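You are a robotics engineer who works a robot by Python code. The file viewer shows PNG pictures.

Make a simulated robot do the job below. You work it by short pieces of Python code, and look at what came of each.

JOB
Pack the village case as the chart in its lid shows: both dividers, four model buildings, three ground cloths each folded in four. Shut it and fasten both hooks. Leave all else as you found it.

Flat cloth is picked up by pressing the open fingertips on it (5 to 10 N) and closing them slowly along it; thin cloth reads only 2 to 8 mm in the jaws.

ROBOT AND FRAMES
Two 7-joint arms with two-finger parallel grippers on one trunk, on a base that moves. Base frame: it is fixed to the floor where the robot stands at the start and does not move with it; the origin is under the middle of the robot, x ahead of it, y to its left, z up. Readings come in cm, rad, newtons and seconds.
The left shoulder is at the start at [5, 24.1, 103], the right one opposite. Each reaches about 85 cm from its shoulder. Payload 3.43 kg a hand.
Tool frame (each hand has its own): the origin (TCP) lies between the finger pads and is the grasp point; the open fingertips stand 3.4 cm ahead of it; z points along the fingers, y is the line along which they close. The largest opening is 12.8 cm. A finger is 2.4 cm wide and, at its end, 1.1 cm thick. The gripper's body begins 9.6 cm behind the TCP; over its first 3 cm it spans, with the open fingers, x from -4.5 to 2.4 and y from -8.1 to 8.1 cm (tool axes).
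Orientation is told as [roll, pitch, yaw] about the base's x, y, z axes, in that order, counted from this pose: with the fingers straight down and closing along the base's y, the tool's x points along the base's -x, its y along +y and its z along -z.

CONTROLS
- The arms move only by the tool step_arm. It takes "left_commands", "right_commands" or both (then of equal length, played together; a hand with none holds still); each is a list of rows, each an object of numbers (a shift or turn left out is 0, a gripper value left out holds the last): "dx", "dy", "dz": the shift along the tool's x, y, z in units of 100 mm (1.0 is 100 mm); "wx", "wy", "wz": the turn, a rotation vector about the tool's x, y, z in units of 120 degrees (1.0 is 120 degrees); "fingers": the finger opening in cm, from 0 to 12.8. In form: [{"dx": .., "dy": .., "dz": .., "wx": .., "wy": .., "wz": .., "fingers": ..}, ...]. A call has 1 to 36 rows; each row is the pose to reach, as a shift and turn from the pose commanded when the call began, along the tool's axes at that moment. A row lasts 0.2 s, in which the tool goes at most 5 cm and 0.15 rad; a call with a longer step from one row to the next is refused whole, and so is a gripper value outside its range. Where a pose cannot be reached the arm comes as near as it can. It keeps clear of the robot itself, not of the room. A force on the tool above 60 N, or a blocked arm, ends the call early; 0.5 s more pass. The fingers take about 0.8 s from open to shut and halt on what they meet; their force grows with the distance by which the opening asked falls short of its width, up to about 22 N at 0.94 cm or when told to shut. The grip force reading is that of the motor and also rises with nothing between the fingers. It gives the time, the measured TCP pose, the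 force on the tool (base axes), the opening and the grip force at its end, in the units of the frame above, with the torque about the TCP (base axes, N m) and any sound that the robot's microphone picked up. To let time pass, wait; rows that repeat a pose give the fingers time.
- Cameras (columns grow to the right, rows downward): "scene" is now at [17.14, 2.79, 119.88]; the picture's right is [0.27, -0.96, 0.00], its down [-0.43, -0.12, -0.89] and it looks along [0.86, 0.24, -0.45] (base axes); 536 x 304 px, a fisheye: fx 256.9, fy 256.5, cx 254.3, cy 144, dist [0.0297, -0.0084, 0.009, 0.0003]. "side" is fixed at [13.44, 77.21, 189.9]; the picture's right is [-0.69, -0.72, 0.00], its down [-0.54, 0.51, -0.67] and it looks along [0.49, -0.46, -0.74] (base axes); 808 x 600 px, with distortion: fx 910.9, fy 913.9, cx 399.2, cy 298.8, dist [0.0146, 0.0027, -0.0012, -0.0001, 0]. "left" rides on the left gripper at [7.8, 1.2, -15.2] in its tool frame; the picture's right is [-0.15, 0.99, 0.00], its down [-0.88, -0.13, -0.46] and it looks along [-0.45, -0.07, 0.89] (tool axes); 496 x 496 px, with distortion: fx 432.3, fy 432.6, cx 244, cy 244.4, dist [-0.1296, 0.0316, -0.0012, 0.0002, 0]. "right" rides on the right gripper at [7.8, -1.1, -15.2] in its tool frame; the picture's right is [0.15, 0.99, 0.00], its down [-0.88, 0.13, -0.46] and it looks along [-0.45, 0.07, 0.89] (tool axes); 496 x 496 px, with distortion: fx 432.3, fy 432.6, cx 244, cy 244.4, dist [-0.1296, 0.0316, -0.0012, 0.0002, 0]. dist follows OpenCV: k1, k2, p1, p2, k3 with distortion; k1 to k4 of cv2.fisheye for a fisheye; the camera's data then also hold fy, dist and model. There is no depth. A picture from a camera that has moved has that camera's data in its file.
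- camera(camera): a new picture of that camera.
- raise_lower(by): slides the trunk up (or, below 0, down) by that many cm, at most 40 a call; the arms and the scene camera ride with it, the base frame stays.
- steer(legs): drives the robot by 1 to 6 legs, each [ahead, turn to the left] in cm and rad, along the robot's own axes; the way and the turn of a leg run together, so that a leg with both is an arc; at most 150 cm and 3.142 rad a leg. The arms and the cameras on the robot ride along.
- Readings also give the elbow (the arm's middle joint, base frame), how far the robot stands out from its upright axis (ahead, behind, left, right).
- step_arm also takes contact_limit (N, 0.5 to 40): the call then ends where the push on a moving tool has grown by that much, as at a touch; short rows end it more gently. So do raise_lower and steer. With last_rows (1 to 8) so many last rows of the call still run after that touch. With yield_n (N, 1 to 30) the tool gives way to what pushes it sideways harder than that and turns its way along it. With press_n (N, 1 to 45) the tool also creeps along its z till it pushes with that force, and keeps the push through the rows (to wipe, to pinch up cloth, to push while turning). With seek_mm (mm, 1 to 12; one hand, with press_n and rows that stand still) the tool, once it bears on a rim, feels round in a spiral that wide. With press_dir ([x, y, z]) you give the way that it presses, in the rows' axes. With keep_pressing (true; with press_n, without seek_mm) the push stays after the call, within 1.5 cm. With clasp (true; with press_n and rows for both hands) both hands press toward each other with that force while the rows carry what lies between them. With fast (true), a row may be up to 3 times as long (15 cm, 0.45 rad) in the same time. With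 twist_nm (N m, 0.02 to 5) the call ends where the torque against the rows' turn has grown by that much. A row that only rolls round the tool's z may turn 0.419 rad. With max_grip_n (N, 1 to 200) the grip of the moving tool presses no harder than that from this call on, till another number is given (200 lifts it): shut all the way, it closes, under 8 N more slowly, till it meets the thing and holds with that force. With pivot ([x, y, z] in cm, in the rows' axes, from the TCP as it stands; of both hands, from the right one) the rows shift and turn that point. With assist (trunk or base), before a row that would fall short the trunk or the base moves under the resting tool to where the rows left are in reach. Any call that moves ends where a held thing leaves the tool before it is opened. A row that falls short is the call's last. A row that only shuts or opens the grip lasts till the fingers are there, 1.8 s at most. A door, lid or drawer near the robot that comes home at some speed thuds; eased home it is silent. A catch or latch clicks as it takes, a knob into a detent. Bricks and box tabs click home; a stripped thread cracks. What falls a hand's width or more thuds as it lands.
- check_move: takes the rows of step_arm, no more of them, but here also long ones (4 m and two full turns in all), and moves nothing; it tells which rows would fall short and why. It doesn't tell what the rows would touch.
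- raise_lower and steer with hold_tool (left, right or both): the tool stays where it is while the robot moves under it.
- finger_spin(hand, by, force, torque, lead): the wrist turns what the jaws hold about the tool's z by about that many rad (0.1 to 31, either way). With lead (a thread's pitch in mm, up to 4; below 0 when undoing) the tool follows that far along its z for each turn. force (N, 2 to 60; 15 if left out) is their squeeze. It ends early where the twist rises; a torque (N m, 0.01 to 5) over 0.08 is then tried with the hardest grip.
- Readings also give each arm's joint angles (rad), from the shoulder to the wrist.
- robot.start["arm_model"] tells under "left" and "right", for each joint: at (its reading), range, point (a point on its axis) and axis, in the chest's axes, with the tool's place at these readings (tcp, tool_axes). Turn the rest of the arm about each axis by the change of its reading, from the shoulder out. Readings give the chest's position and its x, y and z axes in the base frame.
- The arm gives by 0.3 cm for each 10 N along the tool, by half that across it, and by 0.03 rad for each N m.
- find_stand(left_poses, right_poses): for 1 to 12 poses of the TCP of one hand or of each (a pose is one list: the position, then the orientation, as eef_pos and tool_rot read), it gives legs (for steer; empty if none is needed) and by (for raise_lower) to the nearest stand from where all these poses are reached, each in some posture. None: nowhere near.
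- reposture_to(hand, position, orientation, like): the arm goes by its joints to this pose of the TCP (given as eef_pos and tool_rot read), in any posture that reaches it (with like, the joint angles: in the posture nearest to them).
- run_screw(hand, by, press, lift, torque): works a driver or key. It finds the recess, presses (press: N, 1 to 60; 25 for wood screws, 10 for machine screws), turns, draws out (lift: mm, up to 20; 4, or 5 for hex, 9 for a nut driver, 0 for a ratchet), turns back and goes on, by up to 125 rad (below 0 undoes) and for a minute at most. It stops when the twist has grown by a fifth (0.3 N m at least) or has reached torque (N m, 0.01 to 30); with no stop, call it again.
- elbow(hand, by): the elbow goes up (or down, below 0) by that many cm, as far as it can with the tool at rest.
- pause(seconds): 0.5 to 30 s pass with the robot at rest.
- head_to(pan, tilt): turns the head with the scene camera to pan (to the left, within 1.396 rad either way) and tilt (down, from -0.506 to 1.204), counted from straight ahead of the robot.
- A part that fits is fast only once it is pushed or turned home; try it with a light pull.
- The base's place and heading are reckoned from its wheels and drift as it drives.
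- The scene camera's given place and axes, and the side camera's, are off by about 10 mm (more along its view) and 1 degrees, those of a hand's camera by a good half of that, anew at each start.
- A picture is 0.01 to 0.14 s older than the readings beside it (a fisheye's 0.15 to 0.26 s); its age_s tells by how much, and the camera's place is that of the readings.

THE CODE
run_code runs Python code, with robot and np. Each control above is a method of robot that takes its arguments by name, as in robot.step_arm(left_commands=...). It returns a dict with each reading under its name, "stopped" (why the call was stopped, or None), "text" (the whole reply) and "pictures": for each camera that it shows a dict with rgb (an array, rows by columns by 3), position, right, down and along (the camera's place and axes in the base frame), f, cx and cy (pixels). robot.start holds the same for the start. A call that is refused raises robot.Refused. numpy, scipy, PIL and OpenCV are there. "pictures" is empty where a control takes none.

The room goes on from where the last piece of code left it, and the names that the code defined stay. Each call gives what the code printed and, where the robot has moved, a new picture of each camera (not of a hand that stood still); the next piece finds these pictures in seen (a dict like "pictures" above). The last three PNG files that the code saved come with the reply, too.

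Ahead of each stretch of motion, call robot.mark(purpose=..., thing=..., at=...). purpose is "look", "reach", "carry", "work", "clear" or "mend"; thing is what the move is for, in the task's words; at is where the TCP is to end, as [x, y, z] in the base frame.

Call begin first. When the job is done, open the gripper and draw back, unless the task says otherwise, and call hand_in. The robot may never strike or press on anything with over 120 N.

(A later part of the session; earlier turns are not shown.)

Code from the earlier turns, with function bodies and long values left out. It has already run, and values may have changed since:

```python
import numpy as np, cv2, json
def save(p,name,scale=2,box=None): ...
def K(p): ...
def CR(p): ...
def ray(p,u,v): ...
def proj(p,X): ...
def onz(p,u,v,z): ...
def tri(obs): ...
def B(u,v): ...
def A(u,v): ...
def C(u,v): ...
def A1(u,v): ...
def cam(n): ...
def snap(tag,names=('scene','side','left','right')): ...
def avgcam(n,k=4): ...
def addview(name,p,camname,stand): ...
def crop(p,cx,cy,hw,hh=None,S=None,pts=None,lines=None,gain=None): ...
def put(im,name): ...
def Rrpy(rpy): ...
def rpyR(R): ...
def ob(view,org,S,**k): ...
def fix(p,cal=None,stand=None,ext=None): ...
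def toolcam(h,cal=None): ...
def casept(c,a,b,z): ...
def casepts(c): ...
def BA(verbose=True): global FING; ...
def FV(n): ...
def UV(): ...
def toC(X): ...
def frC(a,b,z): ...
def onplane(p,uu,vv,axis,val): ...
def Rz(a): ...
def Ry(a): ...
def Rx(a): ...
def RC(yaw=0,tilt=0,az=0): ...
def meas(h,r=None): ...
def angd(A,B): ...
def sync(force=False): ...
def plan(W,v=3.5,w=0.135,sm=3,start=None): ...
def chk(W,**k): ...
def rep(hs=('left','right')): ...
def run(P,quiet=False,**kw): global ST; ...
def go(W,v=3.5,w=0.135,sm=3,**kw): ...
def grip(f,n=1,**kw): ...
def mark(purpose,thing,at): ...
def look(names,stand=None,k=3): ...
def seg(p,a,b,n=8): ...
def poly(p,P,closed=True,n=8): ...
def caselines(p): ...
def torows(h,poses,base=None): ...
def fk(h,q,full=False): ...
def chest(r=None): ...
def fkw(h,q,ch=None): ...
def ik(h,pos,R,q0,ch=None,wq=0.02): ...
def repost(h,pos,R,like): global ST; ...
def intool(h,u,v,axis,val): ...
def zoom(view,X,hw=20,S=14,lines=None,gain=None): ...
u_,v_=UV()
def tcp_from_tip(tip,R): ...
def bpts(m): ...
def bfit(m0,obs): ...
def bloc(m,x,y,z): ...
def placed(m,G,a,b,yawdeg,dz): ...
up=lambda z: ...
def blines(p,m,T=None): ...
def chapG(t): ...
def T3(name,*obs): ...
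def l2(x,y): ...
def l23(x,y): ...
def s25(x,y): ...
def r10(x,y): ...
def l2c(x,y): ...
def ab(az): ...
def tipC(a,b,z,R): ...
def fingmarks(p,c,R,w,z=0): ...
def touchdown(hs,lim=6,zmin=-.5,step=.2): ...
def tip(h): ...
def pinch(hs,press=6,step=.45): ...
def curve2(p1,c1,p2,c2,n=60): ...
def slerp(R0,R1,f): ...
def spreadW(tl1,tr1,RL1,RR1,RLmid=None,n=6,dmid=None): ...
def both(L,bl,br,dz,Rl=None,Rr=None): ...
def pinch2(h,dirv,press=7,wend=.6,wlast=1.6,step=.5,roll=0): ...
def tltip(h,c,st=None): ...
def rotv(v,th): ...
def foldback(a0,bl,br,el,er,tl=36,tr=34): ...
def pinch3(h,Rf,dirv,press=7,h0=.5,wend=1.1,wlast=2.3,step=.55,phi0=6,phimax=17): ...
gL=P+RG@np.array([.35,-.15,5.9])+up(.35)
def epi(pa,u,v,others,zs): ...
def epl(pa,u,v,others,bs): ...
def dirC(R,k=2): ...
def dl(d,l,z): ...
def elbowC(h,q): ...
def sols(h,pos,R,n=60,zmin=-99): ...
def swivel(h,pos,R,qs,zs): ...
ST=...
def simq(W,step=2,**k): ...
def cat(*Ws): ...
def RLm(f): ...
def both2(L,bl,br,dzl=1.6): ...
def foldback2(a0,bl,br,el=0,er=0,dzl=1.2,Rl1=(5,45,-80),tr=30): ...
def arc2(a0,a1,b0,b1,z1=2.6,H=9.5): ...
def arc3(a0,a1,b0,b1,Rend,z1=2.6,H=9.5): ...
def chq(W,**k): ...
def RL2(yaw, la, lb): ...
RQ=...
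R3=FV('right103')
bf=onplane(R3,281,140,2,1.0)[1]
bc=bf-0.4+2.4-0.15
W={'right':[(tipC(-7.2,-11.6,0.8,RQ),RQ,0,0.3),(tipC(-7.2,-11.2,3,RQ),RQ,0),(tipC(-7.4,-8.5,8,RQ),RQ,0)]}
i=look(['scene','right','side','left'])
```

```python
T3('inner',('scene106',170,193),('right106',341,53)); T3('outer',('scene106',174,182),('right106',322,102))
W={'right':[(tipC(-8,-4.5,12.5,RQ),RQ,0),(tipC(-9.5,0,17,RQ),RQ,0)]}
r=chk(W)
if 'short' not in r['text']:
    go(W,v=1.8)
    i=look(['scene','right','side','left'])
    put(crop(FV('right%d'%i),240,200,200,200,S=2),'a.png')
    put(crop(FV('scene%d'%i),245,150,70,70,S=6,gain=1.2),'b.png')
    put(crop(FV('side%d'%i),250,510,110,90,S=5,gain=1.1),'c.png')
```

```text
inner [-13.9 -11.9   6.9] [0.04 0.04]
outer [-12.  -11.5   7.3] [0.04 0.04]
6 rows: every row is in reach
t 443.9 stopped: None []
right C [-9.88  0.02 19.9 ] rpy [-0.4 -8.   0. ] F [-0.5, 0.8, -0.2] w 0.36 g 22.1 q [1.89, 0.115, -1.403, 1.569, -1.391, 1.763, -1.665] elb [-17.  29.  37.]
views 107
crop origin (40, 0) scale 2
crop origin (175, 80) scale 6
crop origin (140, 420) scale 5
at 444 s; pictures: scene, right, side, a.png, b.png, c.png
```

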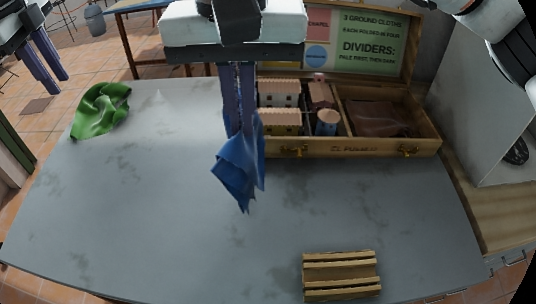

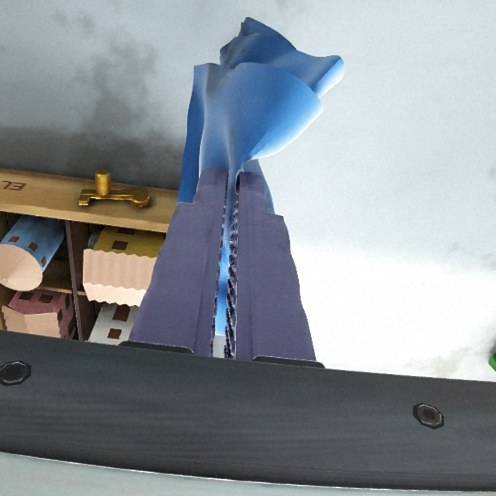

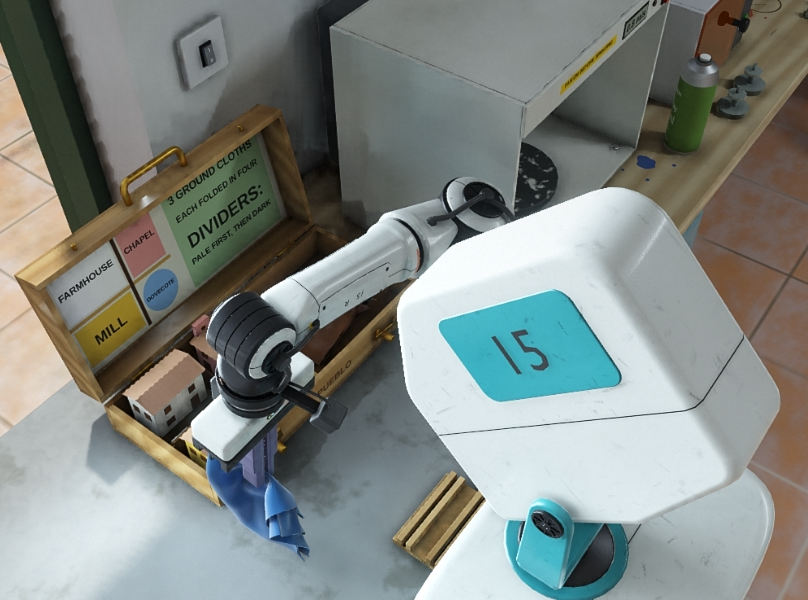

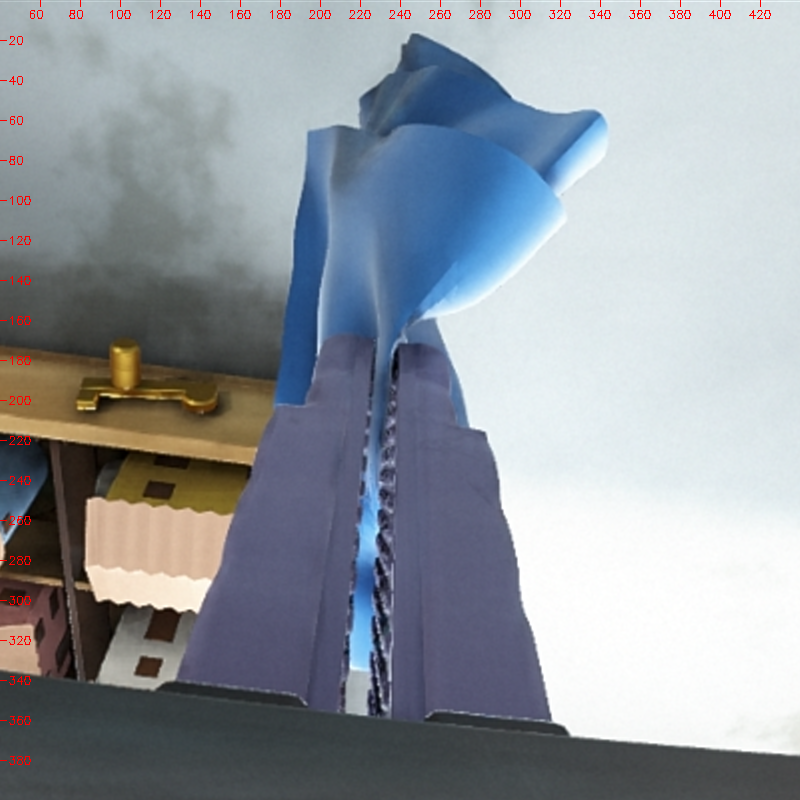

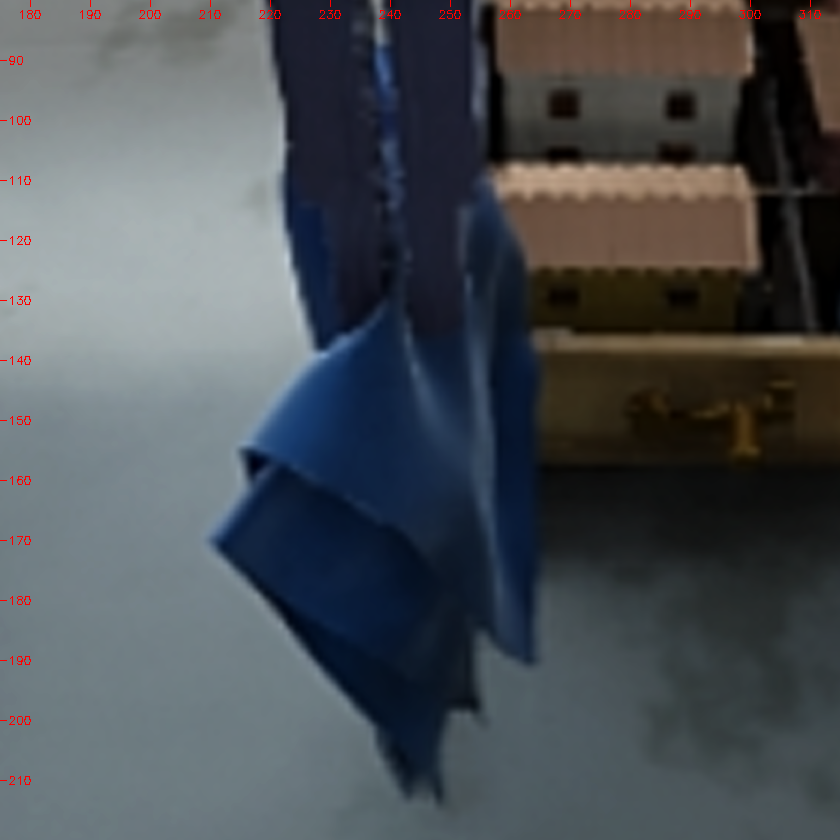

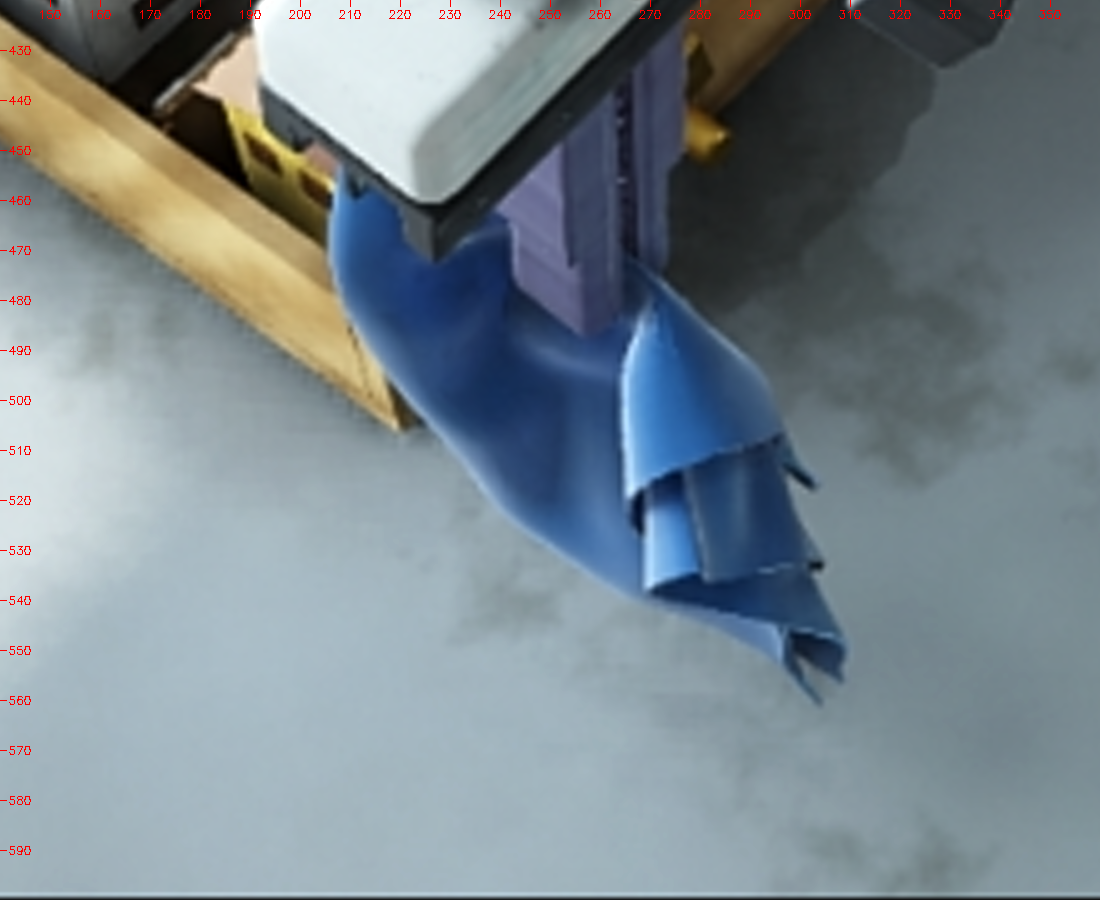

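```python
print(tip('right'))
T3('c1',('scene107',248,214),('right107',247,17),('side107',309,556))
T3('c1b',('scene107',243,213),('side107',304,561))
T3('c2',('scene107',264,191),('right107',194,65),('side107',303,517))
T3('c3',('scene107',255,200),('side107',304,533))
T3('inner fold',('scene107',210,170),('side107',269,537),('right107',344,60))
S7=FV('side107')
for uv in [(207,465),(215,490),(240,522),(265,538)]: print(uv,[np.round(onplane(S7,*uv,1,b),1).tolist() for b in (-2,0,2)])
R7=FV('right107')
for uv in [(178,202),(222,335),(185,120),(272,210)]: print(uv,[np.round(onplane(R7,*uv,2,z),1).tolist() for z in (5,10,16)])
# brown cloth height
put(crop(FV('side103'),310,300,90,70,S=6,gain=1.6),'a.png')
put(crop(FV('right99'),250,270,120,100,S=4,gain=1.5),'b.png')
```

```text
[-9.41  0.04 16.75]
c1 [-15.1   0.4   3.2] [0.15 0.13 0.07]
c1b [-14.7  -0.3   2.8] [0.05 0.05]
c2 [-12.1   3.1   5.6] [0.03 0.11 0.09]
c3 [-13.3   1.7   4.9] [0.06 0.06]
inner fold [-15.   -4.1  14.5] [0.16 0.45 0.48]
(207, 465) [[-2.9, -2.0, 15.0], [0.3, 0.0, 9.5], [3.6, 2.0, 3.9]]
(215, 490) [[-3.0, -2.0, 9.7], [0.2, 0.0, 3.8], [3.5, 2.0, -2.1]]
(240, 522) [[-6.4, -2.0, 5.6], [-3.3, 0.0, -0.5], [-0.3, 2.0, -6.6]]
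(265, 538) [[-10.5, -2.0, 6.2], [-7.8, 0.0, 0.2], [-5.0, 2.0, -5.9]]
(178, 202) [[-1.8, 3.6, 5.0], [-4.8, 3.1, 10.0], [-8.3, 2.4, 16.0]]
(222, 335) [[12.1, -1.3, 5.0], [6.7, -1.0, 10.0], [0.2, -0.7, 16.0]]
(185, 120) [[-8.3, 3.6, 5.0], [-10.2, 3.0, 10.0], [-12.3, 2.3, 16.0]]
(272, 210) [[-2.2, -3.6, 5.0], [-5.1, -2.9, 10.0], [-8.6, -2.1, 16.0]]
crop origin (220, 230) scale 6
Traceback (most recent call last):
  File "code198", line 13, in <module>
    put(crop(FV('right99'),250,270,120,100,S=4,gain=1.5),'b.png')
             ~~^^^^^^^^^^^
  File "code14", line 2, in FV
    def FV(n): return fix(V[n],ext=EXT.get(n))
                          ~^^^
KeyError: 'right99'
at 444 s; pictures: a.png
```

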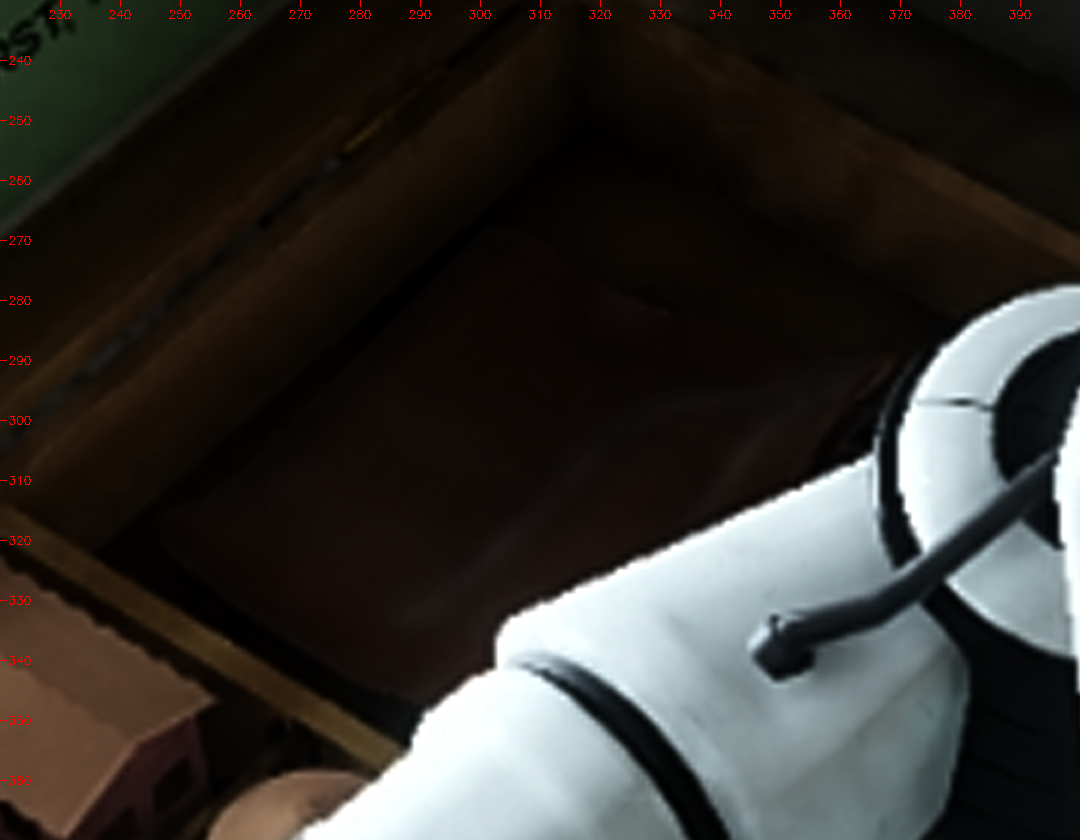

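```python
RQ2=RL2(0,12,0)
W={'right':[(tipC(-9.5,12,20,RQ),RQ,0,2.6),(tipC(-7,28,22,RQ),RQ,0,2.6),(tipC(2,37.5,22.3,RQ2),RQ2,0,2.2),(tipC(8.6,39.7,21,RQ2),RQ2,0,1.6),(tipC(9.0,40,18.5,RQ2),RQ2,0,1.2)]}
Wl={'right':[(tipC(9.3,38,13.8,RQ2),RQ2,0,1.4),(tipC(10,33.6,9,RQ),RQ,0,1.5),(tipC(10.4,30.2,5.5,RQ),RQ,0,1.5),(tipC(10.4,28.2,3.9,RQ),RQ,0,1.2)]}
simq(cat(W,Wl)); r=chk(cat(W,Wl))
if 'short' not in r['text']:
    go(W)
    i=look(['scene','right','side'])
    put(crop(FV('right%d'%i),240,200,200,200,S=2,gain=1.2),'a.png')
    put(crop(FV('side%d'%i),330,270,110,90,S=5,gain=1.2),'c.png')
```

```text
right margin [1.06 0.54 1.11 0.7  1.18 0.05 0.17] min|q6| 1.56 elbow zmin 27 end [ 1.58  0.58 -1.46  1.16 -1.69  1.56 -2.57] [-20.  43.  27.] err 0.0
39 rows: every row is in reach
t 450.1 stopped: None []
right C [ 8.35 39.97 21.53] rpy [ -0.5 -11.9   0.2] F [-0.4, -0.4, 1.1] w 0.36 g 21.8 q [1.918, 0.756, -1.576, 1.075, -1.529, 1.698, -2.833] elb [-24.  47.  35.]
views 108
crop origin (40, 0) scale 2
crop origin (220, 180) scale 5
at 451 s; pictures: scene, right, side, a.png, c.png
```

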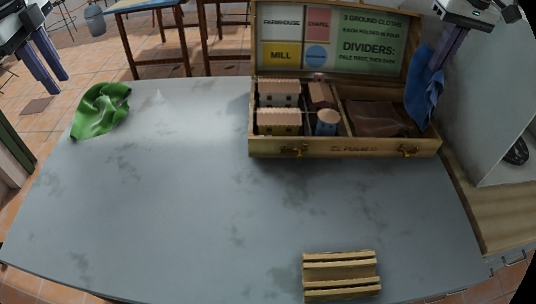

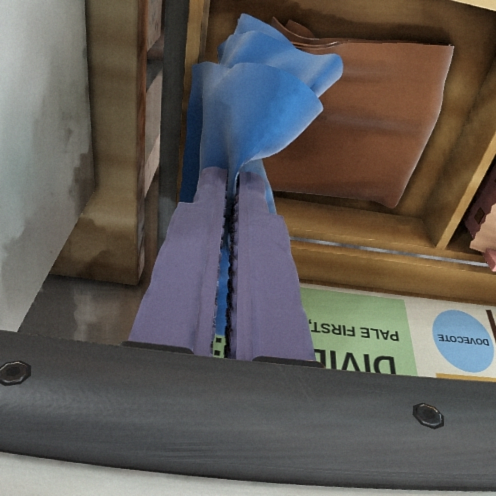

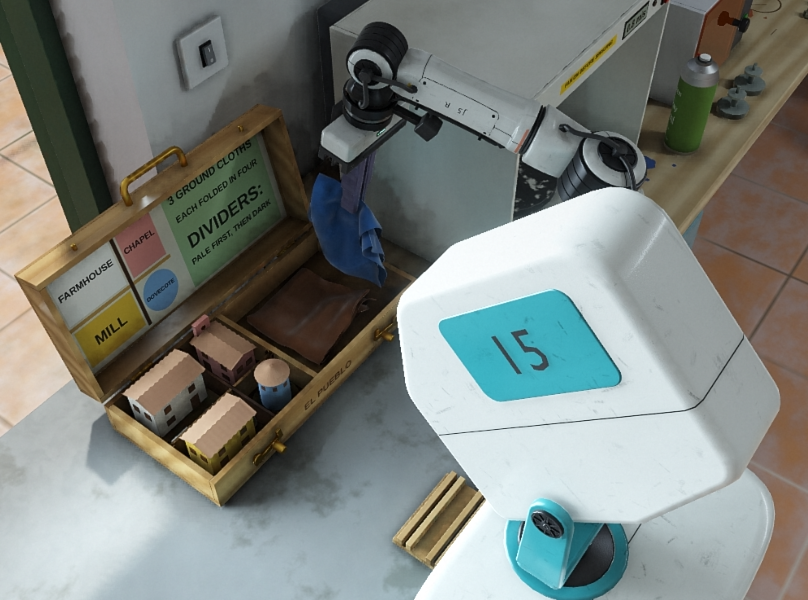

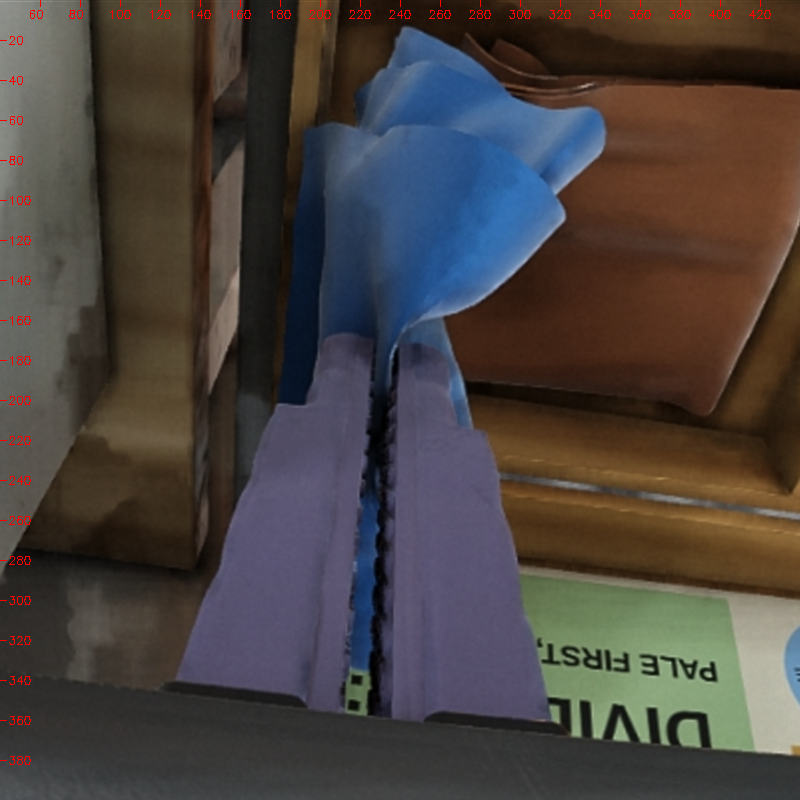

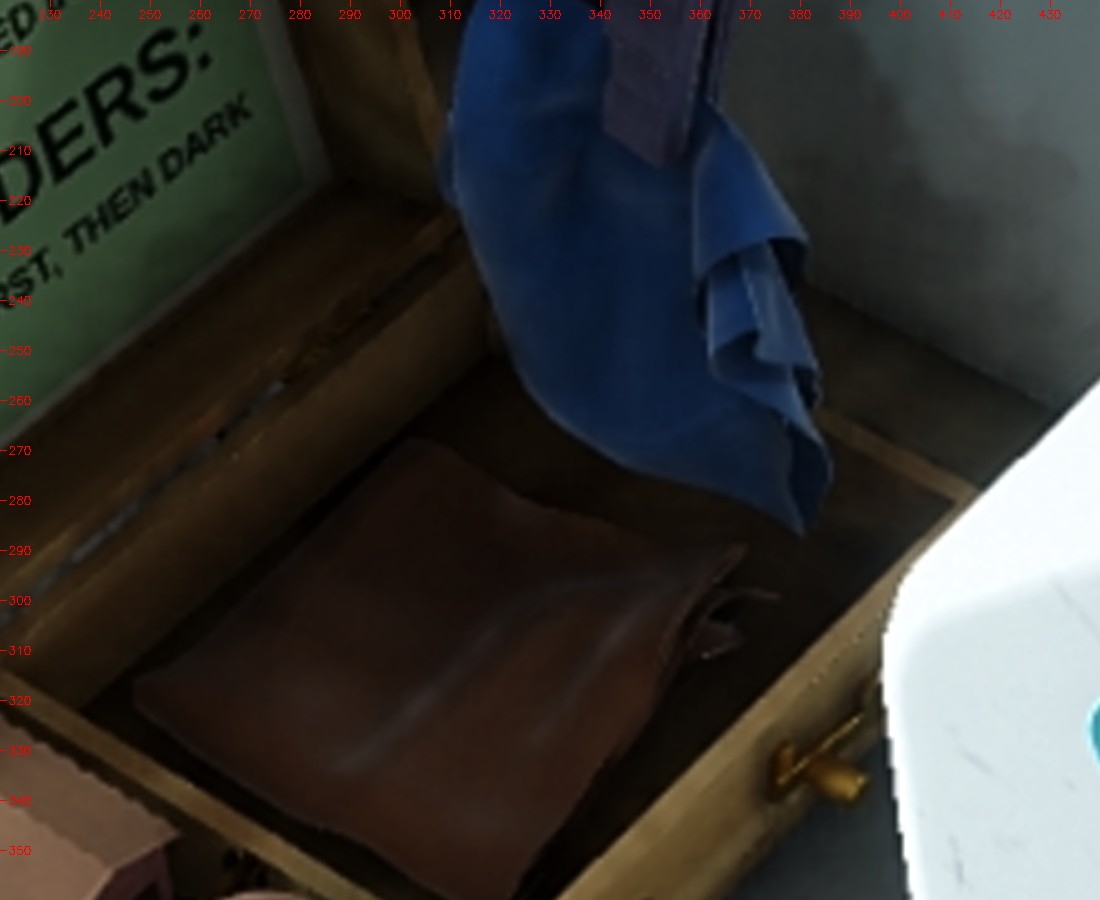

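```python
Wl={'right':[(tipC(9.1,39.5,15.5,RQ2),RQ2,0,1.2),(tipC(9.4,38.0,12.8,RQ2),RQ2,0,1.3),(tipC(10,34.0,8.8,RQ),RQ,0,1.5),(tipC(10.4,30.5,5.6,RQ),RQ,0,1.5),(tipC(10.4,28.2,4.1,RQ),RQ,0,1.2)]}
r=chk(Wl)
if 'short' not in r['text']:
    go(Wl)
    i=look(['scene','right','side'])
    print(tip('right'))
    put(crop(FV('right%d'%i),240,200,240,200,S=2,gain=1.2),'a.png')
    put(crop(FV('side%d'%i),310,300,100,80,S=5,gain=1.1),'c.png')
    put(crop(FV('scene%d'%i),385,115,65,45,S=8,gain=1.2),'b.png')
```

```text
17 rows: every row is in reach
t 454.4 stopped: None []
right C [10.   28.25  7.09] rpy [-0.5 -7.9  0.1] F [0.3, -0.9, 1.4] w 0.36 g 22.8 q [1.689, 0.576, -1.66, 1.159, -1.553, 1.477, -2.569] elb [-20.  43.  30.]
views 109
[10.46 28.28  3.94]
crop origin (0, 0) scale 2
crop origin (210, 220) scale 5
crop origin (320, 70) scale 8
at 454 s; pictures: scene, right, side, a.png, c.png, b.png
```

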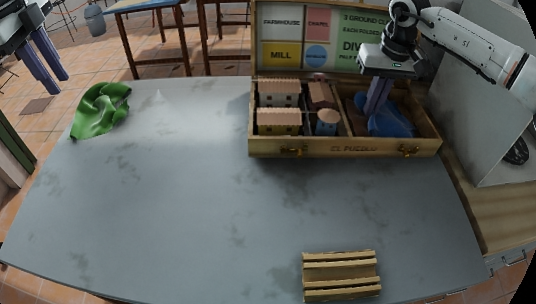

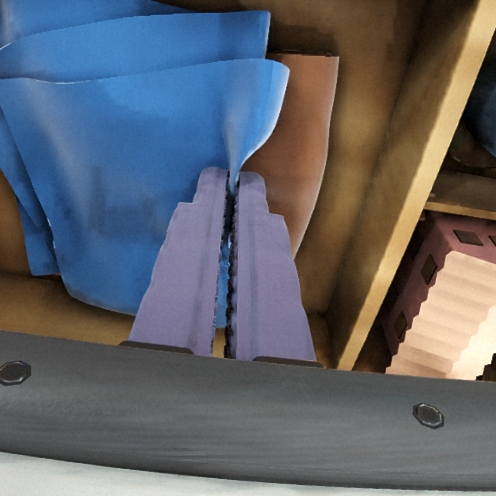

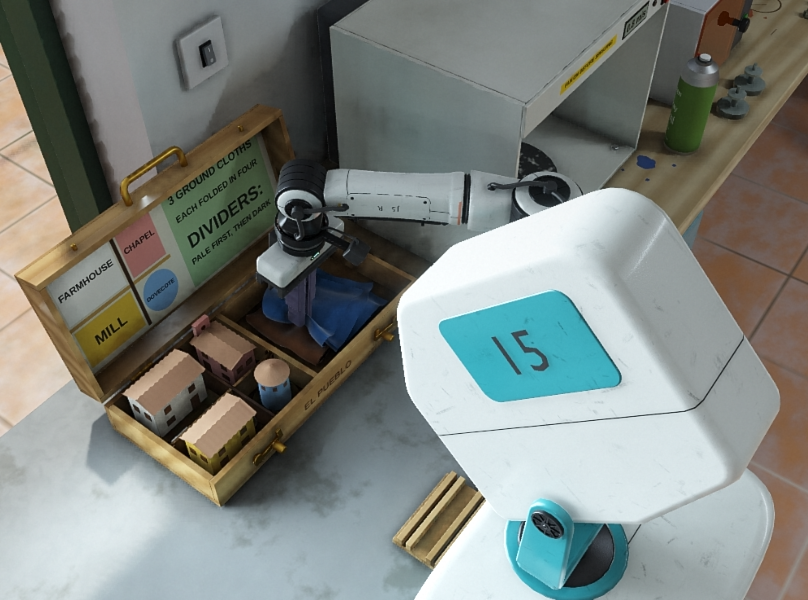

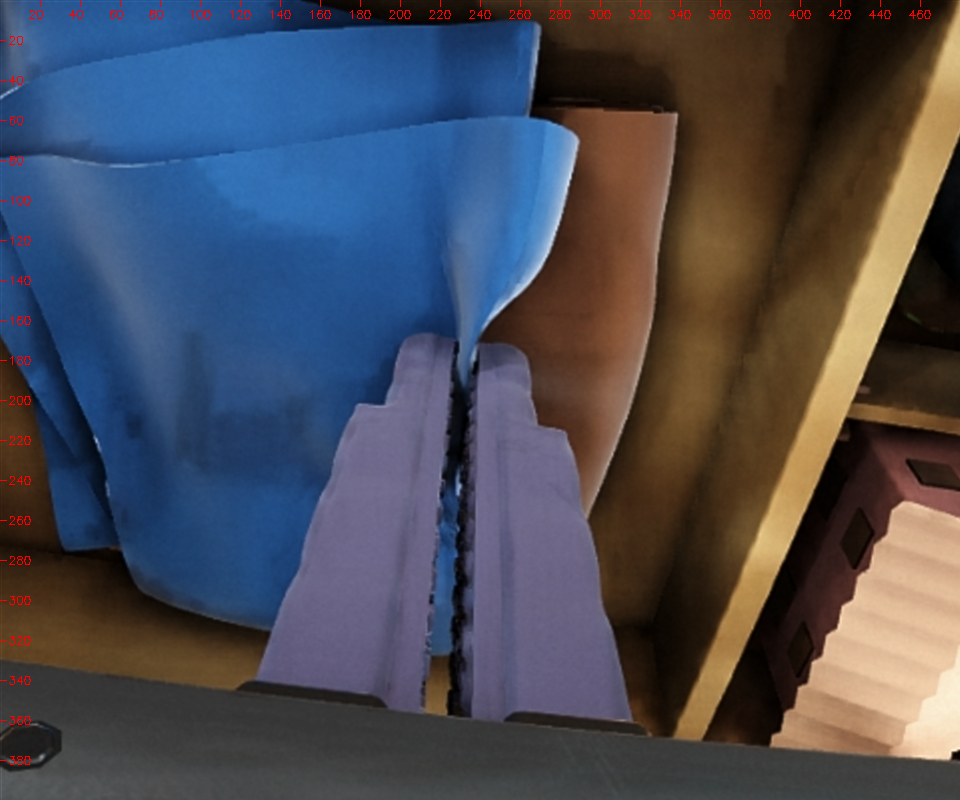

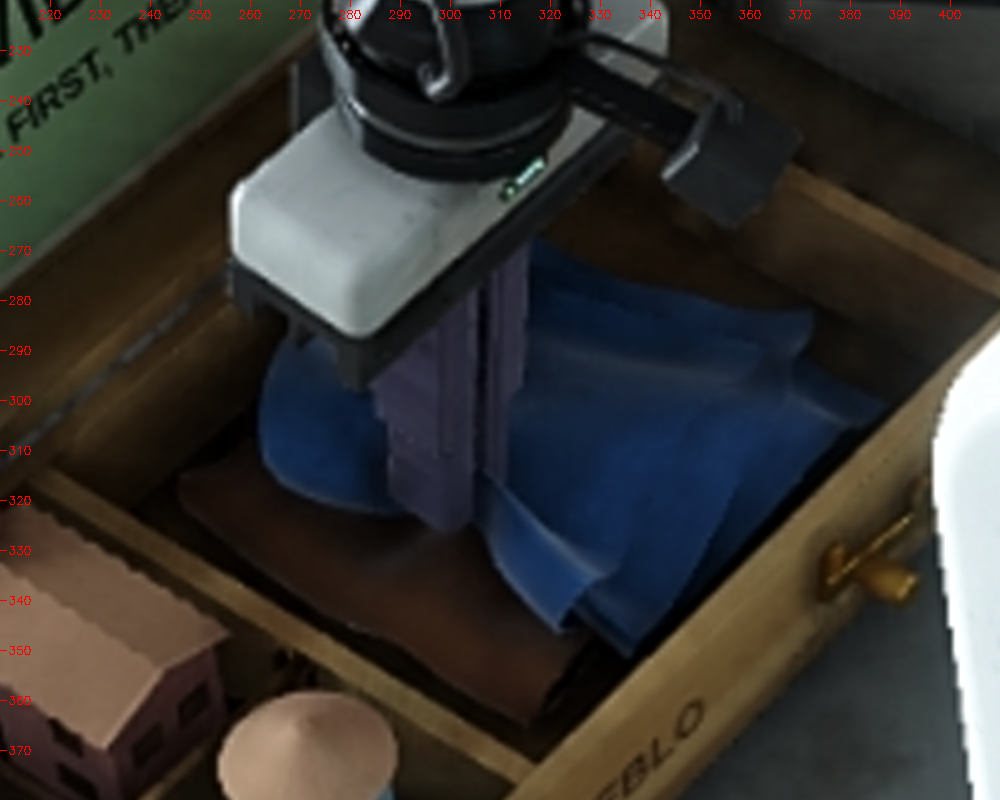

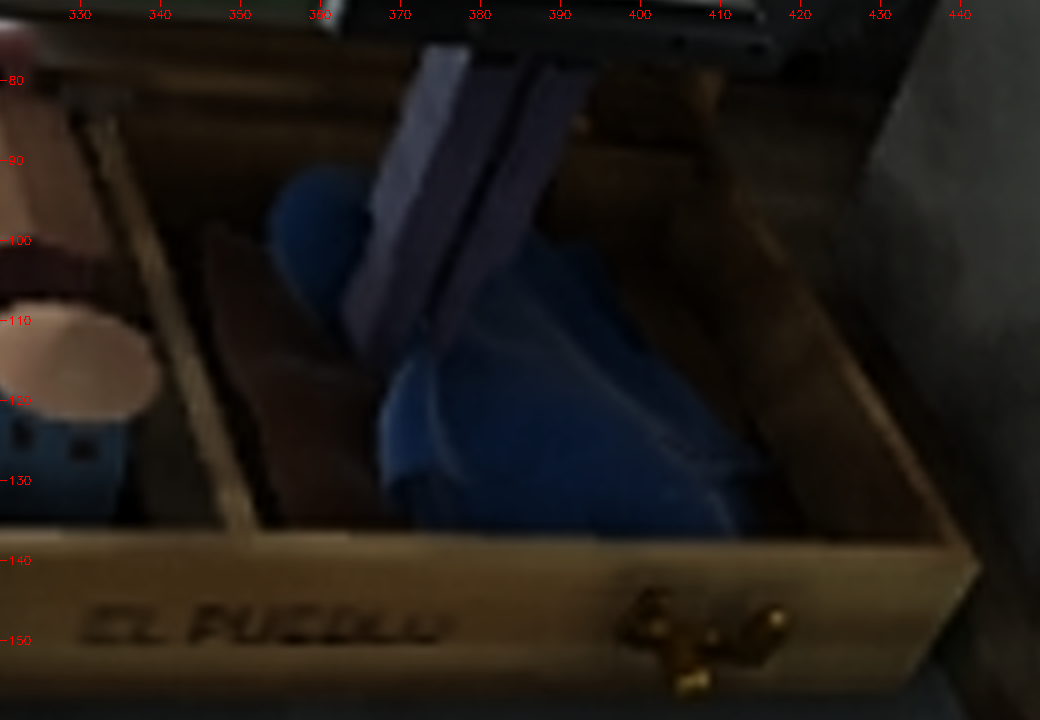

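```python
mark('clear','blue ground cloth',tipC(2,24,20,RQ))
W={'right':[(tipC(10.4,27.4,4.1,RQ),RQ,2.8,0.6),(tipC(10.4,25.4,4.1,RQ),RQ,2.8,1.0),(tipC(10.2,25.6,9,RQ),RQ,2.8,2),(tipC(6,27,18,RC(-15,10,0)),RC(-15,10,0),2.6,3)]}
r=chk(W)
if 'short' not in r['text']:
    grip({'right':1.8})
    go(W)
    i=look(['scene','right','side'])
    print(tip('right'))
    put(crop(FV('right%d'%i),240,200,240,200,S=2,gain=1.2),'a.png')
    put(crop(FV('side%d'%i),310,300,100,80,S=5,gain=1.1),'c.png')
    put(crop(FV('scene%d'%i),385,115,65,45,S=8,gain=1.2),'b.png')
```

```text
12 rows: every row is in reach
t 455.2 stopped: None []
right C [ 9.99 28.22  7.09] rpy [-0.5 -7.9  0.1] F [0.1, -0.7, 1.4] w 1.76 g 0.1 q [1.689, 0.576, -1.66, 1.159, -1.553, 1.477, -2.569] elb [-20.  43.  30.]
t 458.1 stopped: None []
right C [ 5.48 26.98 21.  ] rpy [  2.4  -9.7 -15.3] F [0.5, 0.5, 0.9] w 2.77 g 0.0 q [1.918, 0.628, -1.564, 1.306, -1.464, 1.716, -2.203] elb [-22.  44.  36.]
views 110
[ 6.07 27.   17.87]
crop origin (0, 0) scale 2
crop origin (210, 220) scale 5
crop origin (320, 70) scale 8
at 458 s; pictures: scene, right, side, a.png, c.png, b.png
```

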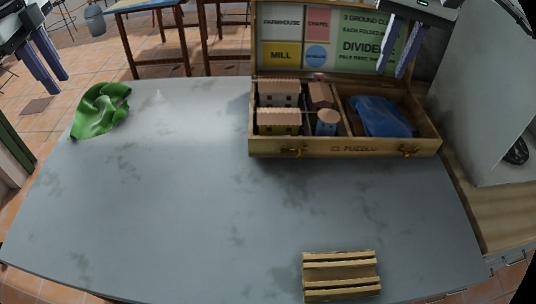

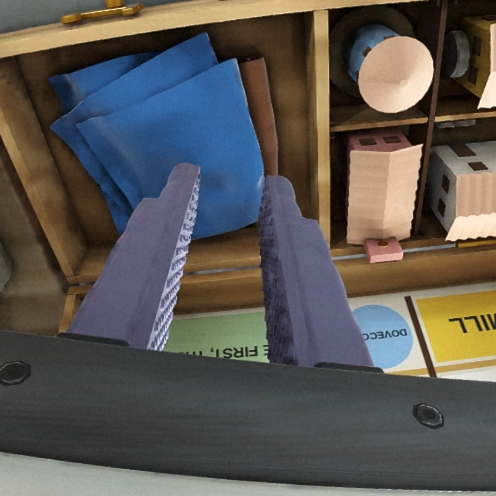

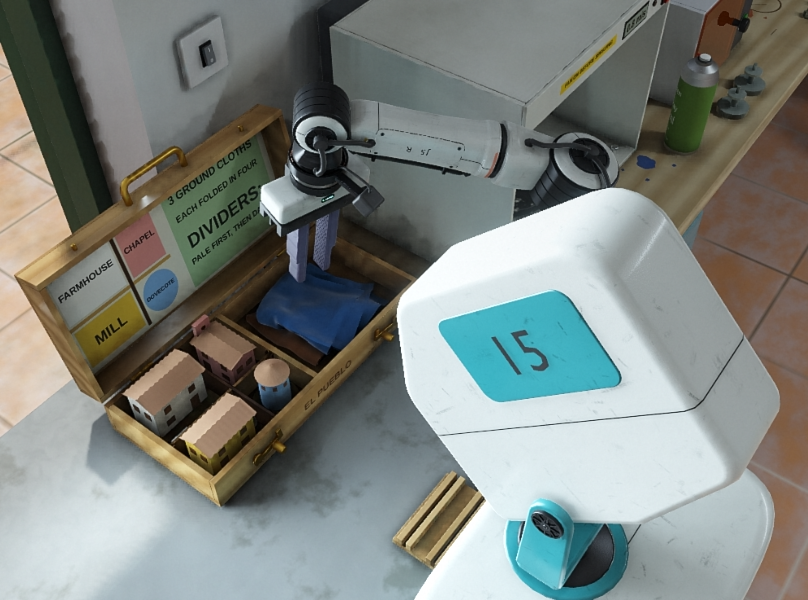

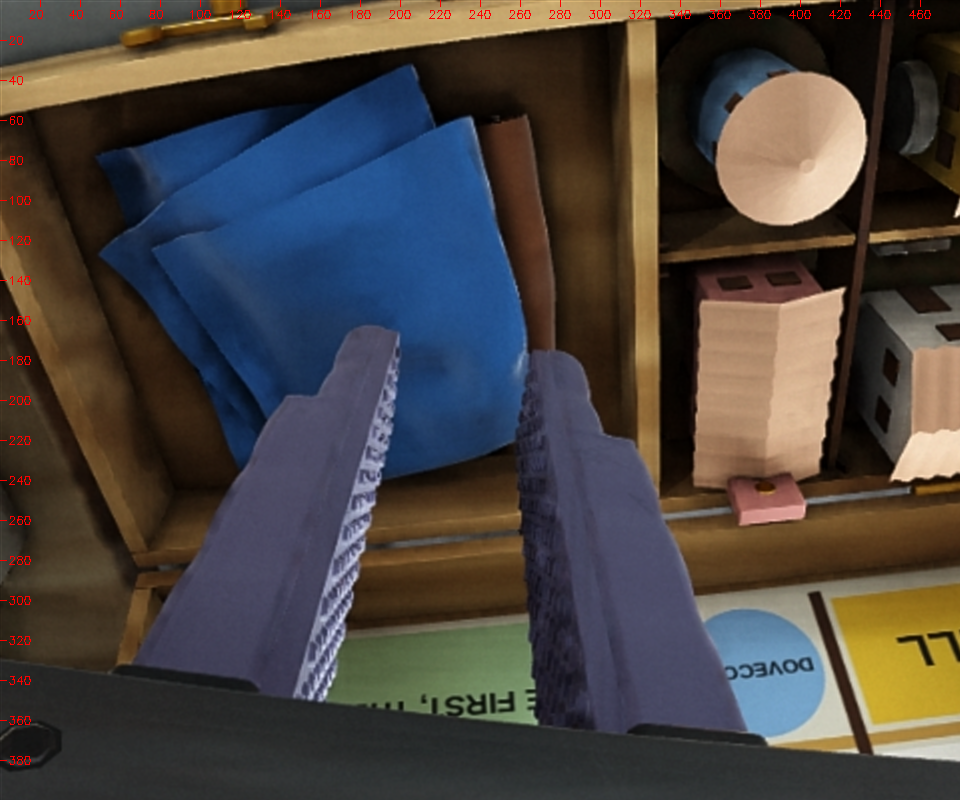

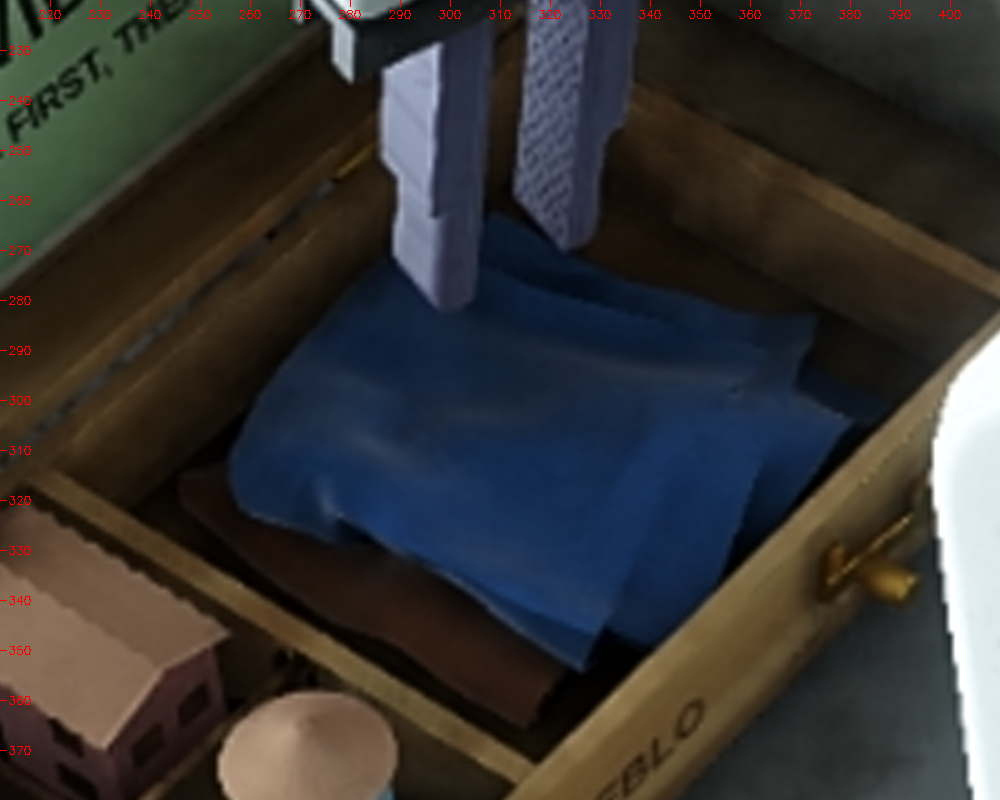

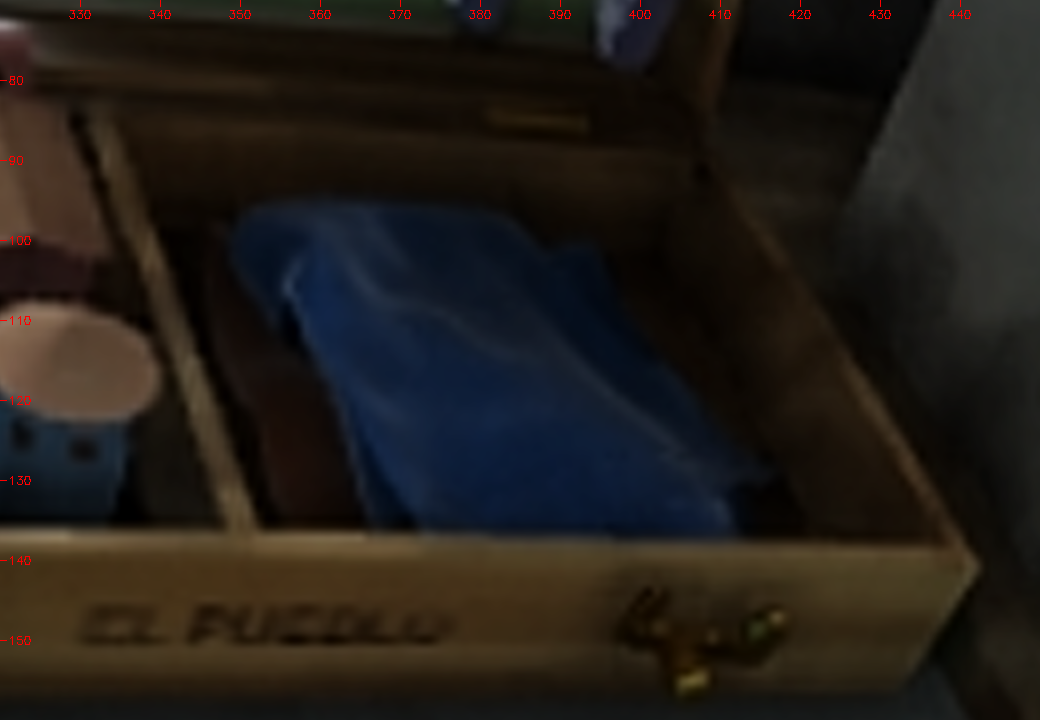

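```python
c1=T3('top corner',('right110',77,124),('side110',363,290))
c2=T3('2nd corner',('right110',51,128),('side110',373,283))
c3=T3('3rd corner',('right110',48,79),('side110',388,302))
c3b=T3('3rd corner',('right110',48,79),('side110',380,304))
T3('fold top',('right110',236,58),('side110',330,345))
T3('fold 2',('right110',207,33),('side110',338,349))
T3('fold 2',('right110',207,33),('side110',327,353))
R0_=FV('right110')
for uv in [(77,124),(51,128),(48,79),(236,58),(207,33),(263,170),(258,220),(195,238),(120,232)]: print(uv,np.round(onplane(R0_,*uv,2,2.5),1),np.round(onplane(R0_,*uv,2,4),1))
put(crop(R0_,110,130,80,80,S=6,gain=1.5),'a.png')
```

```text
top corner [ 6.8 38.8  3.3] [0.04 0.04]
2nd corner [ 7.  41.4  2.5] [0.05 0.05]
3rd corner [ 3.8 41.1  0.5] [0.05 0.05]
3rd corner [ 4.  40.3  1. ] [0.68 0.68]
fold top [ 3.2 26.3  4.8] [0.14 0.14]
fold 2 [ 2.2 27.8  3.2] [0.48 0.48]
fold 2 [ 3.  27.4  2.1] [1.26 1.26]
(77, 124) [ 7.1 39.2  2.5] [ 6.6 38.6  4. ]
(51, 128) [ 7.1 41.4  2.5] [ 6.6 40.6  4. ]
(48, 79) [ 3.4 40.3  2.5] [ 3.  39.6  4. ]
(236, 58) [ 3.9 26.3  2.5] [ 3.5 26.3  4. ]
(207, 33) [ 1.9 28.1  2.5] [ 1.7 28.   4. ]
(263, 170) [13.  25.3  2.5] [12.2 25.3  4. ]
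(258, 220) [17.9 26.2  2.5] [16.9 26.1  4. ]
(195, 238) [19.1 32.1  2.5] [18.  31.8  4. ]
(120, 232) [17.5 38.7  2.5] [16.5 38.1  4. ]
crop origin (30, 50) scale 6
at 458 s; pictures: a.png
```

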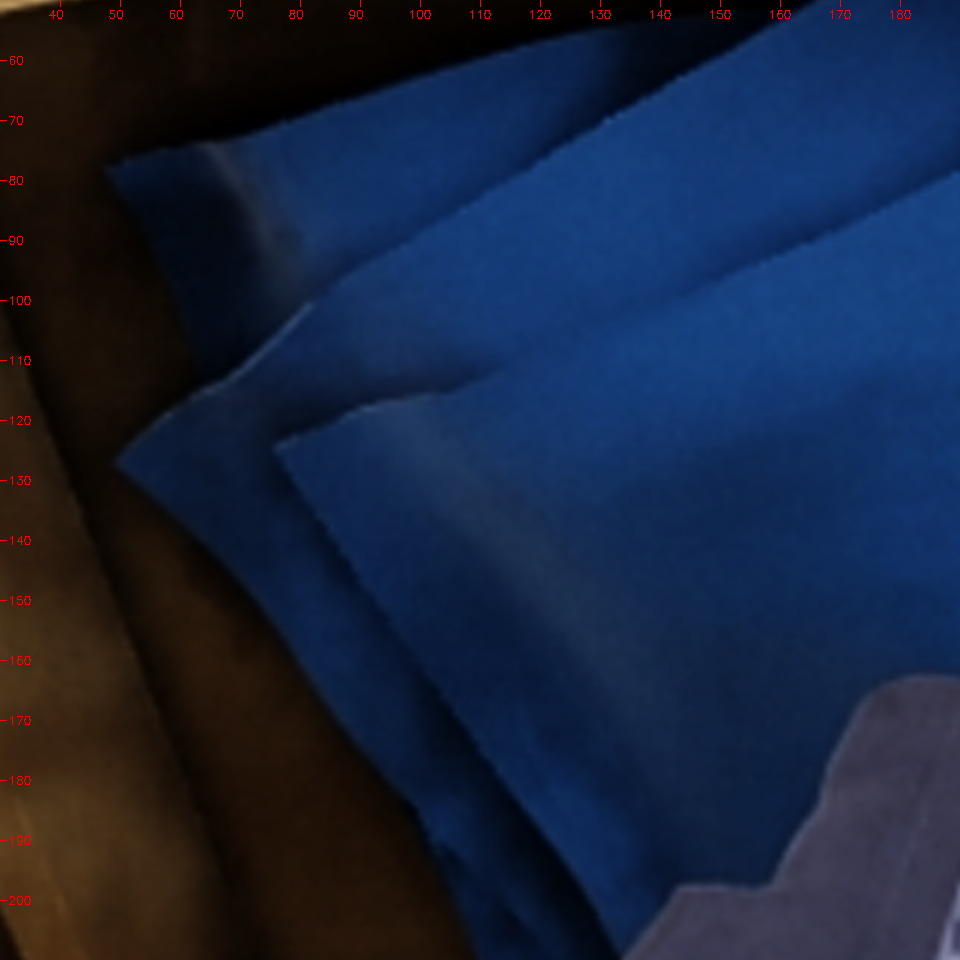

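```python
print(gL, np.round(toC(gL),2) if np.linalg.norm(gL)>60 else '')
RG=RC(-180,27,68); RW=RC(-115,62,65)
W={'left':[(tipC(8,-32,17,RC(-140,15,50)),RC(-140,15,50),3.0),(tipC(13.6,-28.8,12.2,RG),RG,3.0),(tipC(15.2,-31.05,7.7,RG),RG,3.0,2)],
   'right':[(tipC(-4,19,23,RC(-60,22,40)),RC(-60,22,40),2.4),(tipC(-9,7,24,RC(-100,50,62)),RC(-100,50,62),2.2),(tipC(-9.5,2,23,RW),RW,2.2)]}
simq(W); r=chk(W)
if 'short' not in r['text']:
    mark('reach','green ground cloth',tipC(16.4,-33.6,2.45,RG))
    go(W)
    i=look(['scene','left','right'])
    print(tip('left'))
    Lg=FV('left%d'%i)
    print(proj(Lg,frC(17.8,-32.35,4.4)))
    put(crop(Lg,240,220,200,200,S=2,gain=1.1),'a.png')
    put(crop(FV('scene%d'%i),115,95,55,50,S=8,gain=1.2),'b.png')
```

```text
[83.96920447 87.30375374 91.92572515] [ 15.96 -32.2    5.75]
left margin [0.91 0.8  0.7  0.85 1.16 0.21 0.33] min|q6| 1.57 elbow zmin 32 end [ 1.78  0.4  -1.87  0.89  1.39 -1.57 -2.67] [-17. -31.  32.] err 0.0
right margin [0.95 1.04 1.01 0.21 1.28 0.29 0.84] min|q6| 0.65 elbow zmin 31 end [ 1.79  0.99 -1.46  2.31 -1.58  0.65  0.33] [-28.  52.  31.] err 0.01
19 rows: every row is in reach
t 462.3 stopped: None []
left C [ 14.57 -29.59  10.5 ] rpy [-25.1   9.7 177.8] F [-0.8, 1.2, -1.2] w 2.92 g 0.1 q [1.775, 0.408, -1.854, 0.894, 1.377, -1.573, -2.67] elb [-17. -31.  32.]
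right C [-10.75   4.67  24.11] rpy [   0.2   61.6 -114.7] F [-0.2, -0.9, 1.8] w 2.16 g 0.2 q [1.815, 0.984, -1.499, 2.306, -1.58, 0.635, 0.332] elb [-28.  52.  31.]
views 111
[ 15.14 -31.01   7.68]
[[231.08575613 156.82032949]]
crop origin (40, 20) scale 2
crop origin (60, 45) scale 8
at 462 s; pictures: scene, right, left, side, a.png, b.png
```

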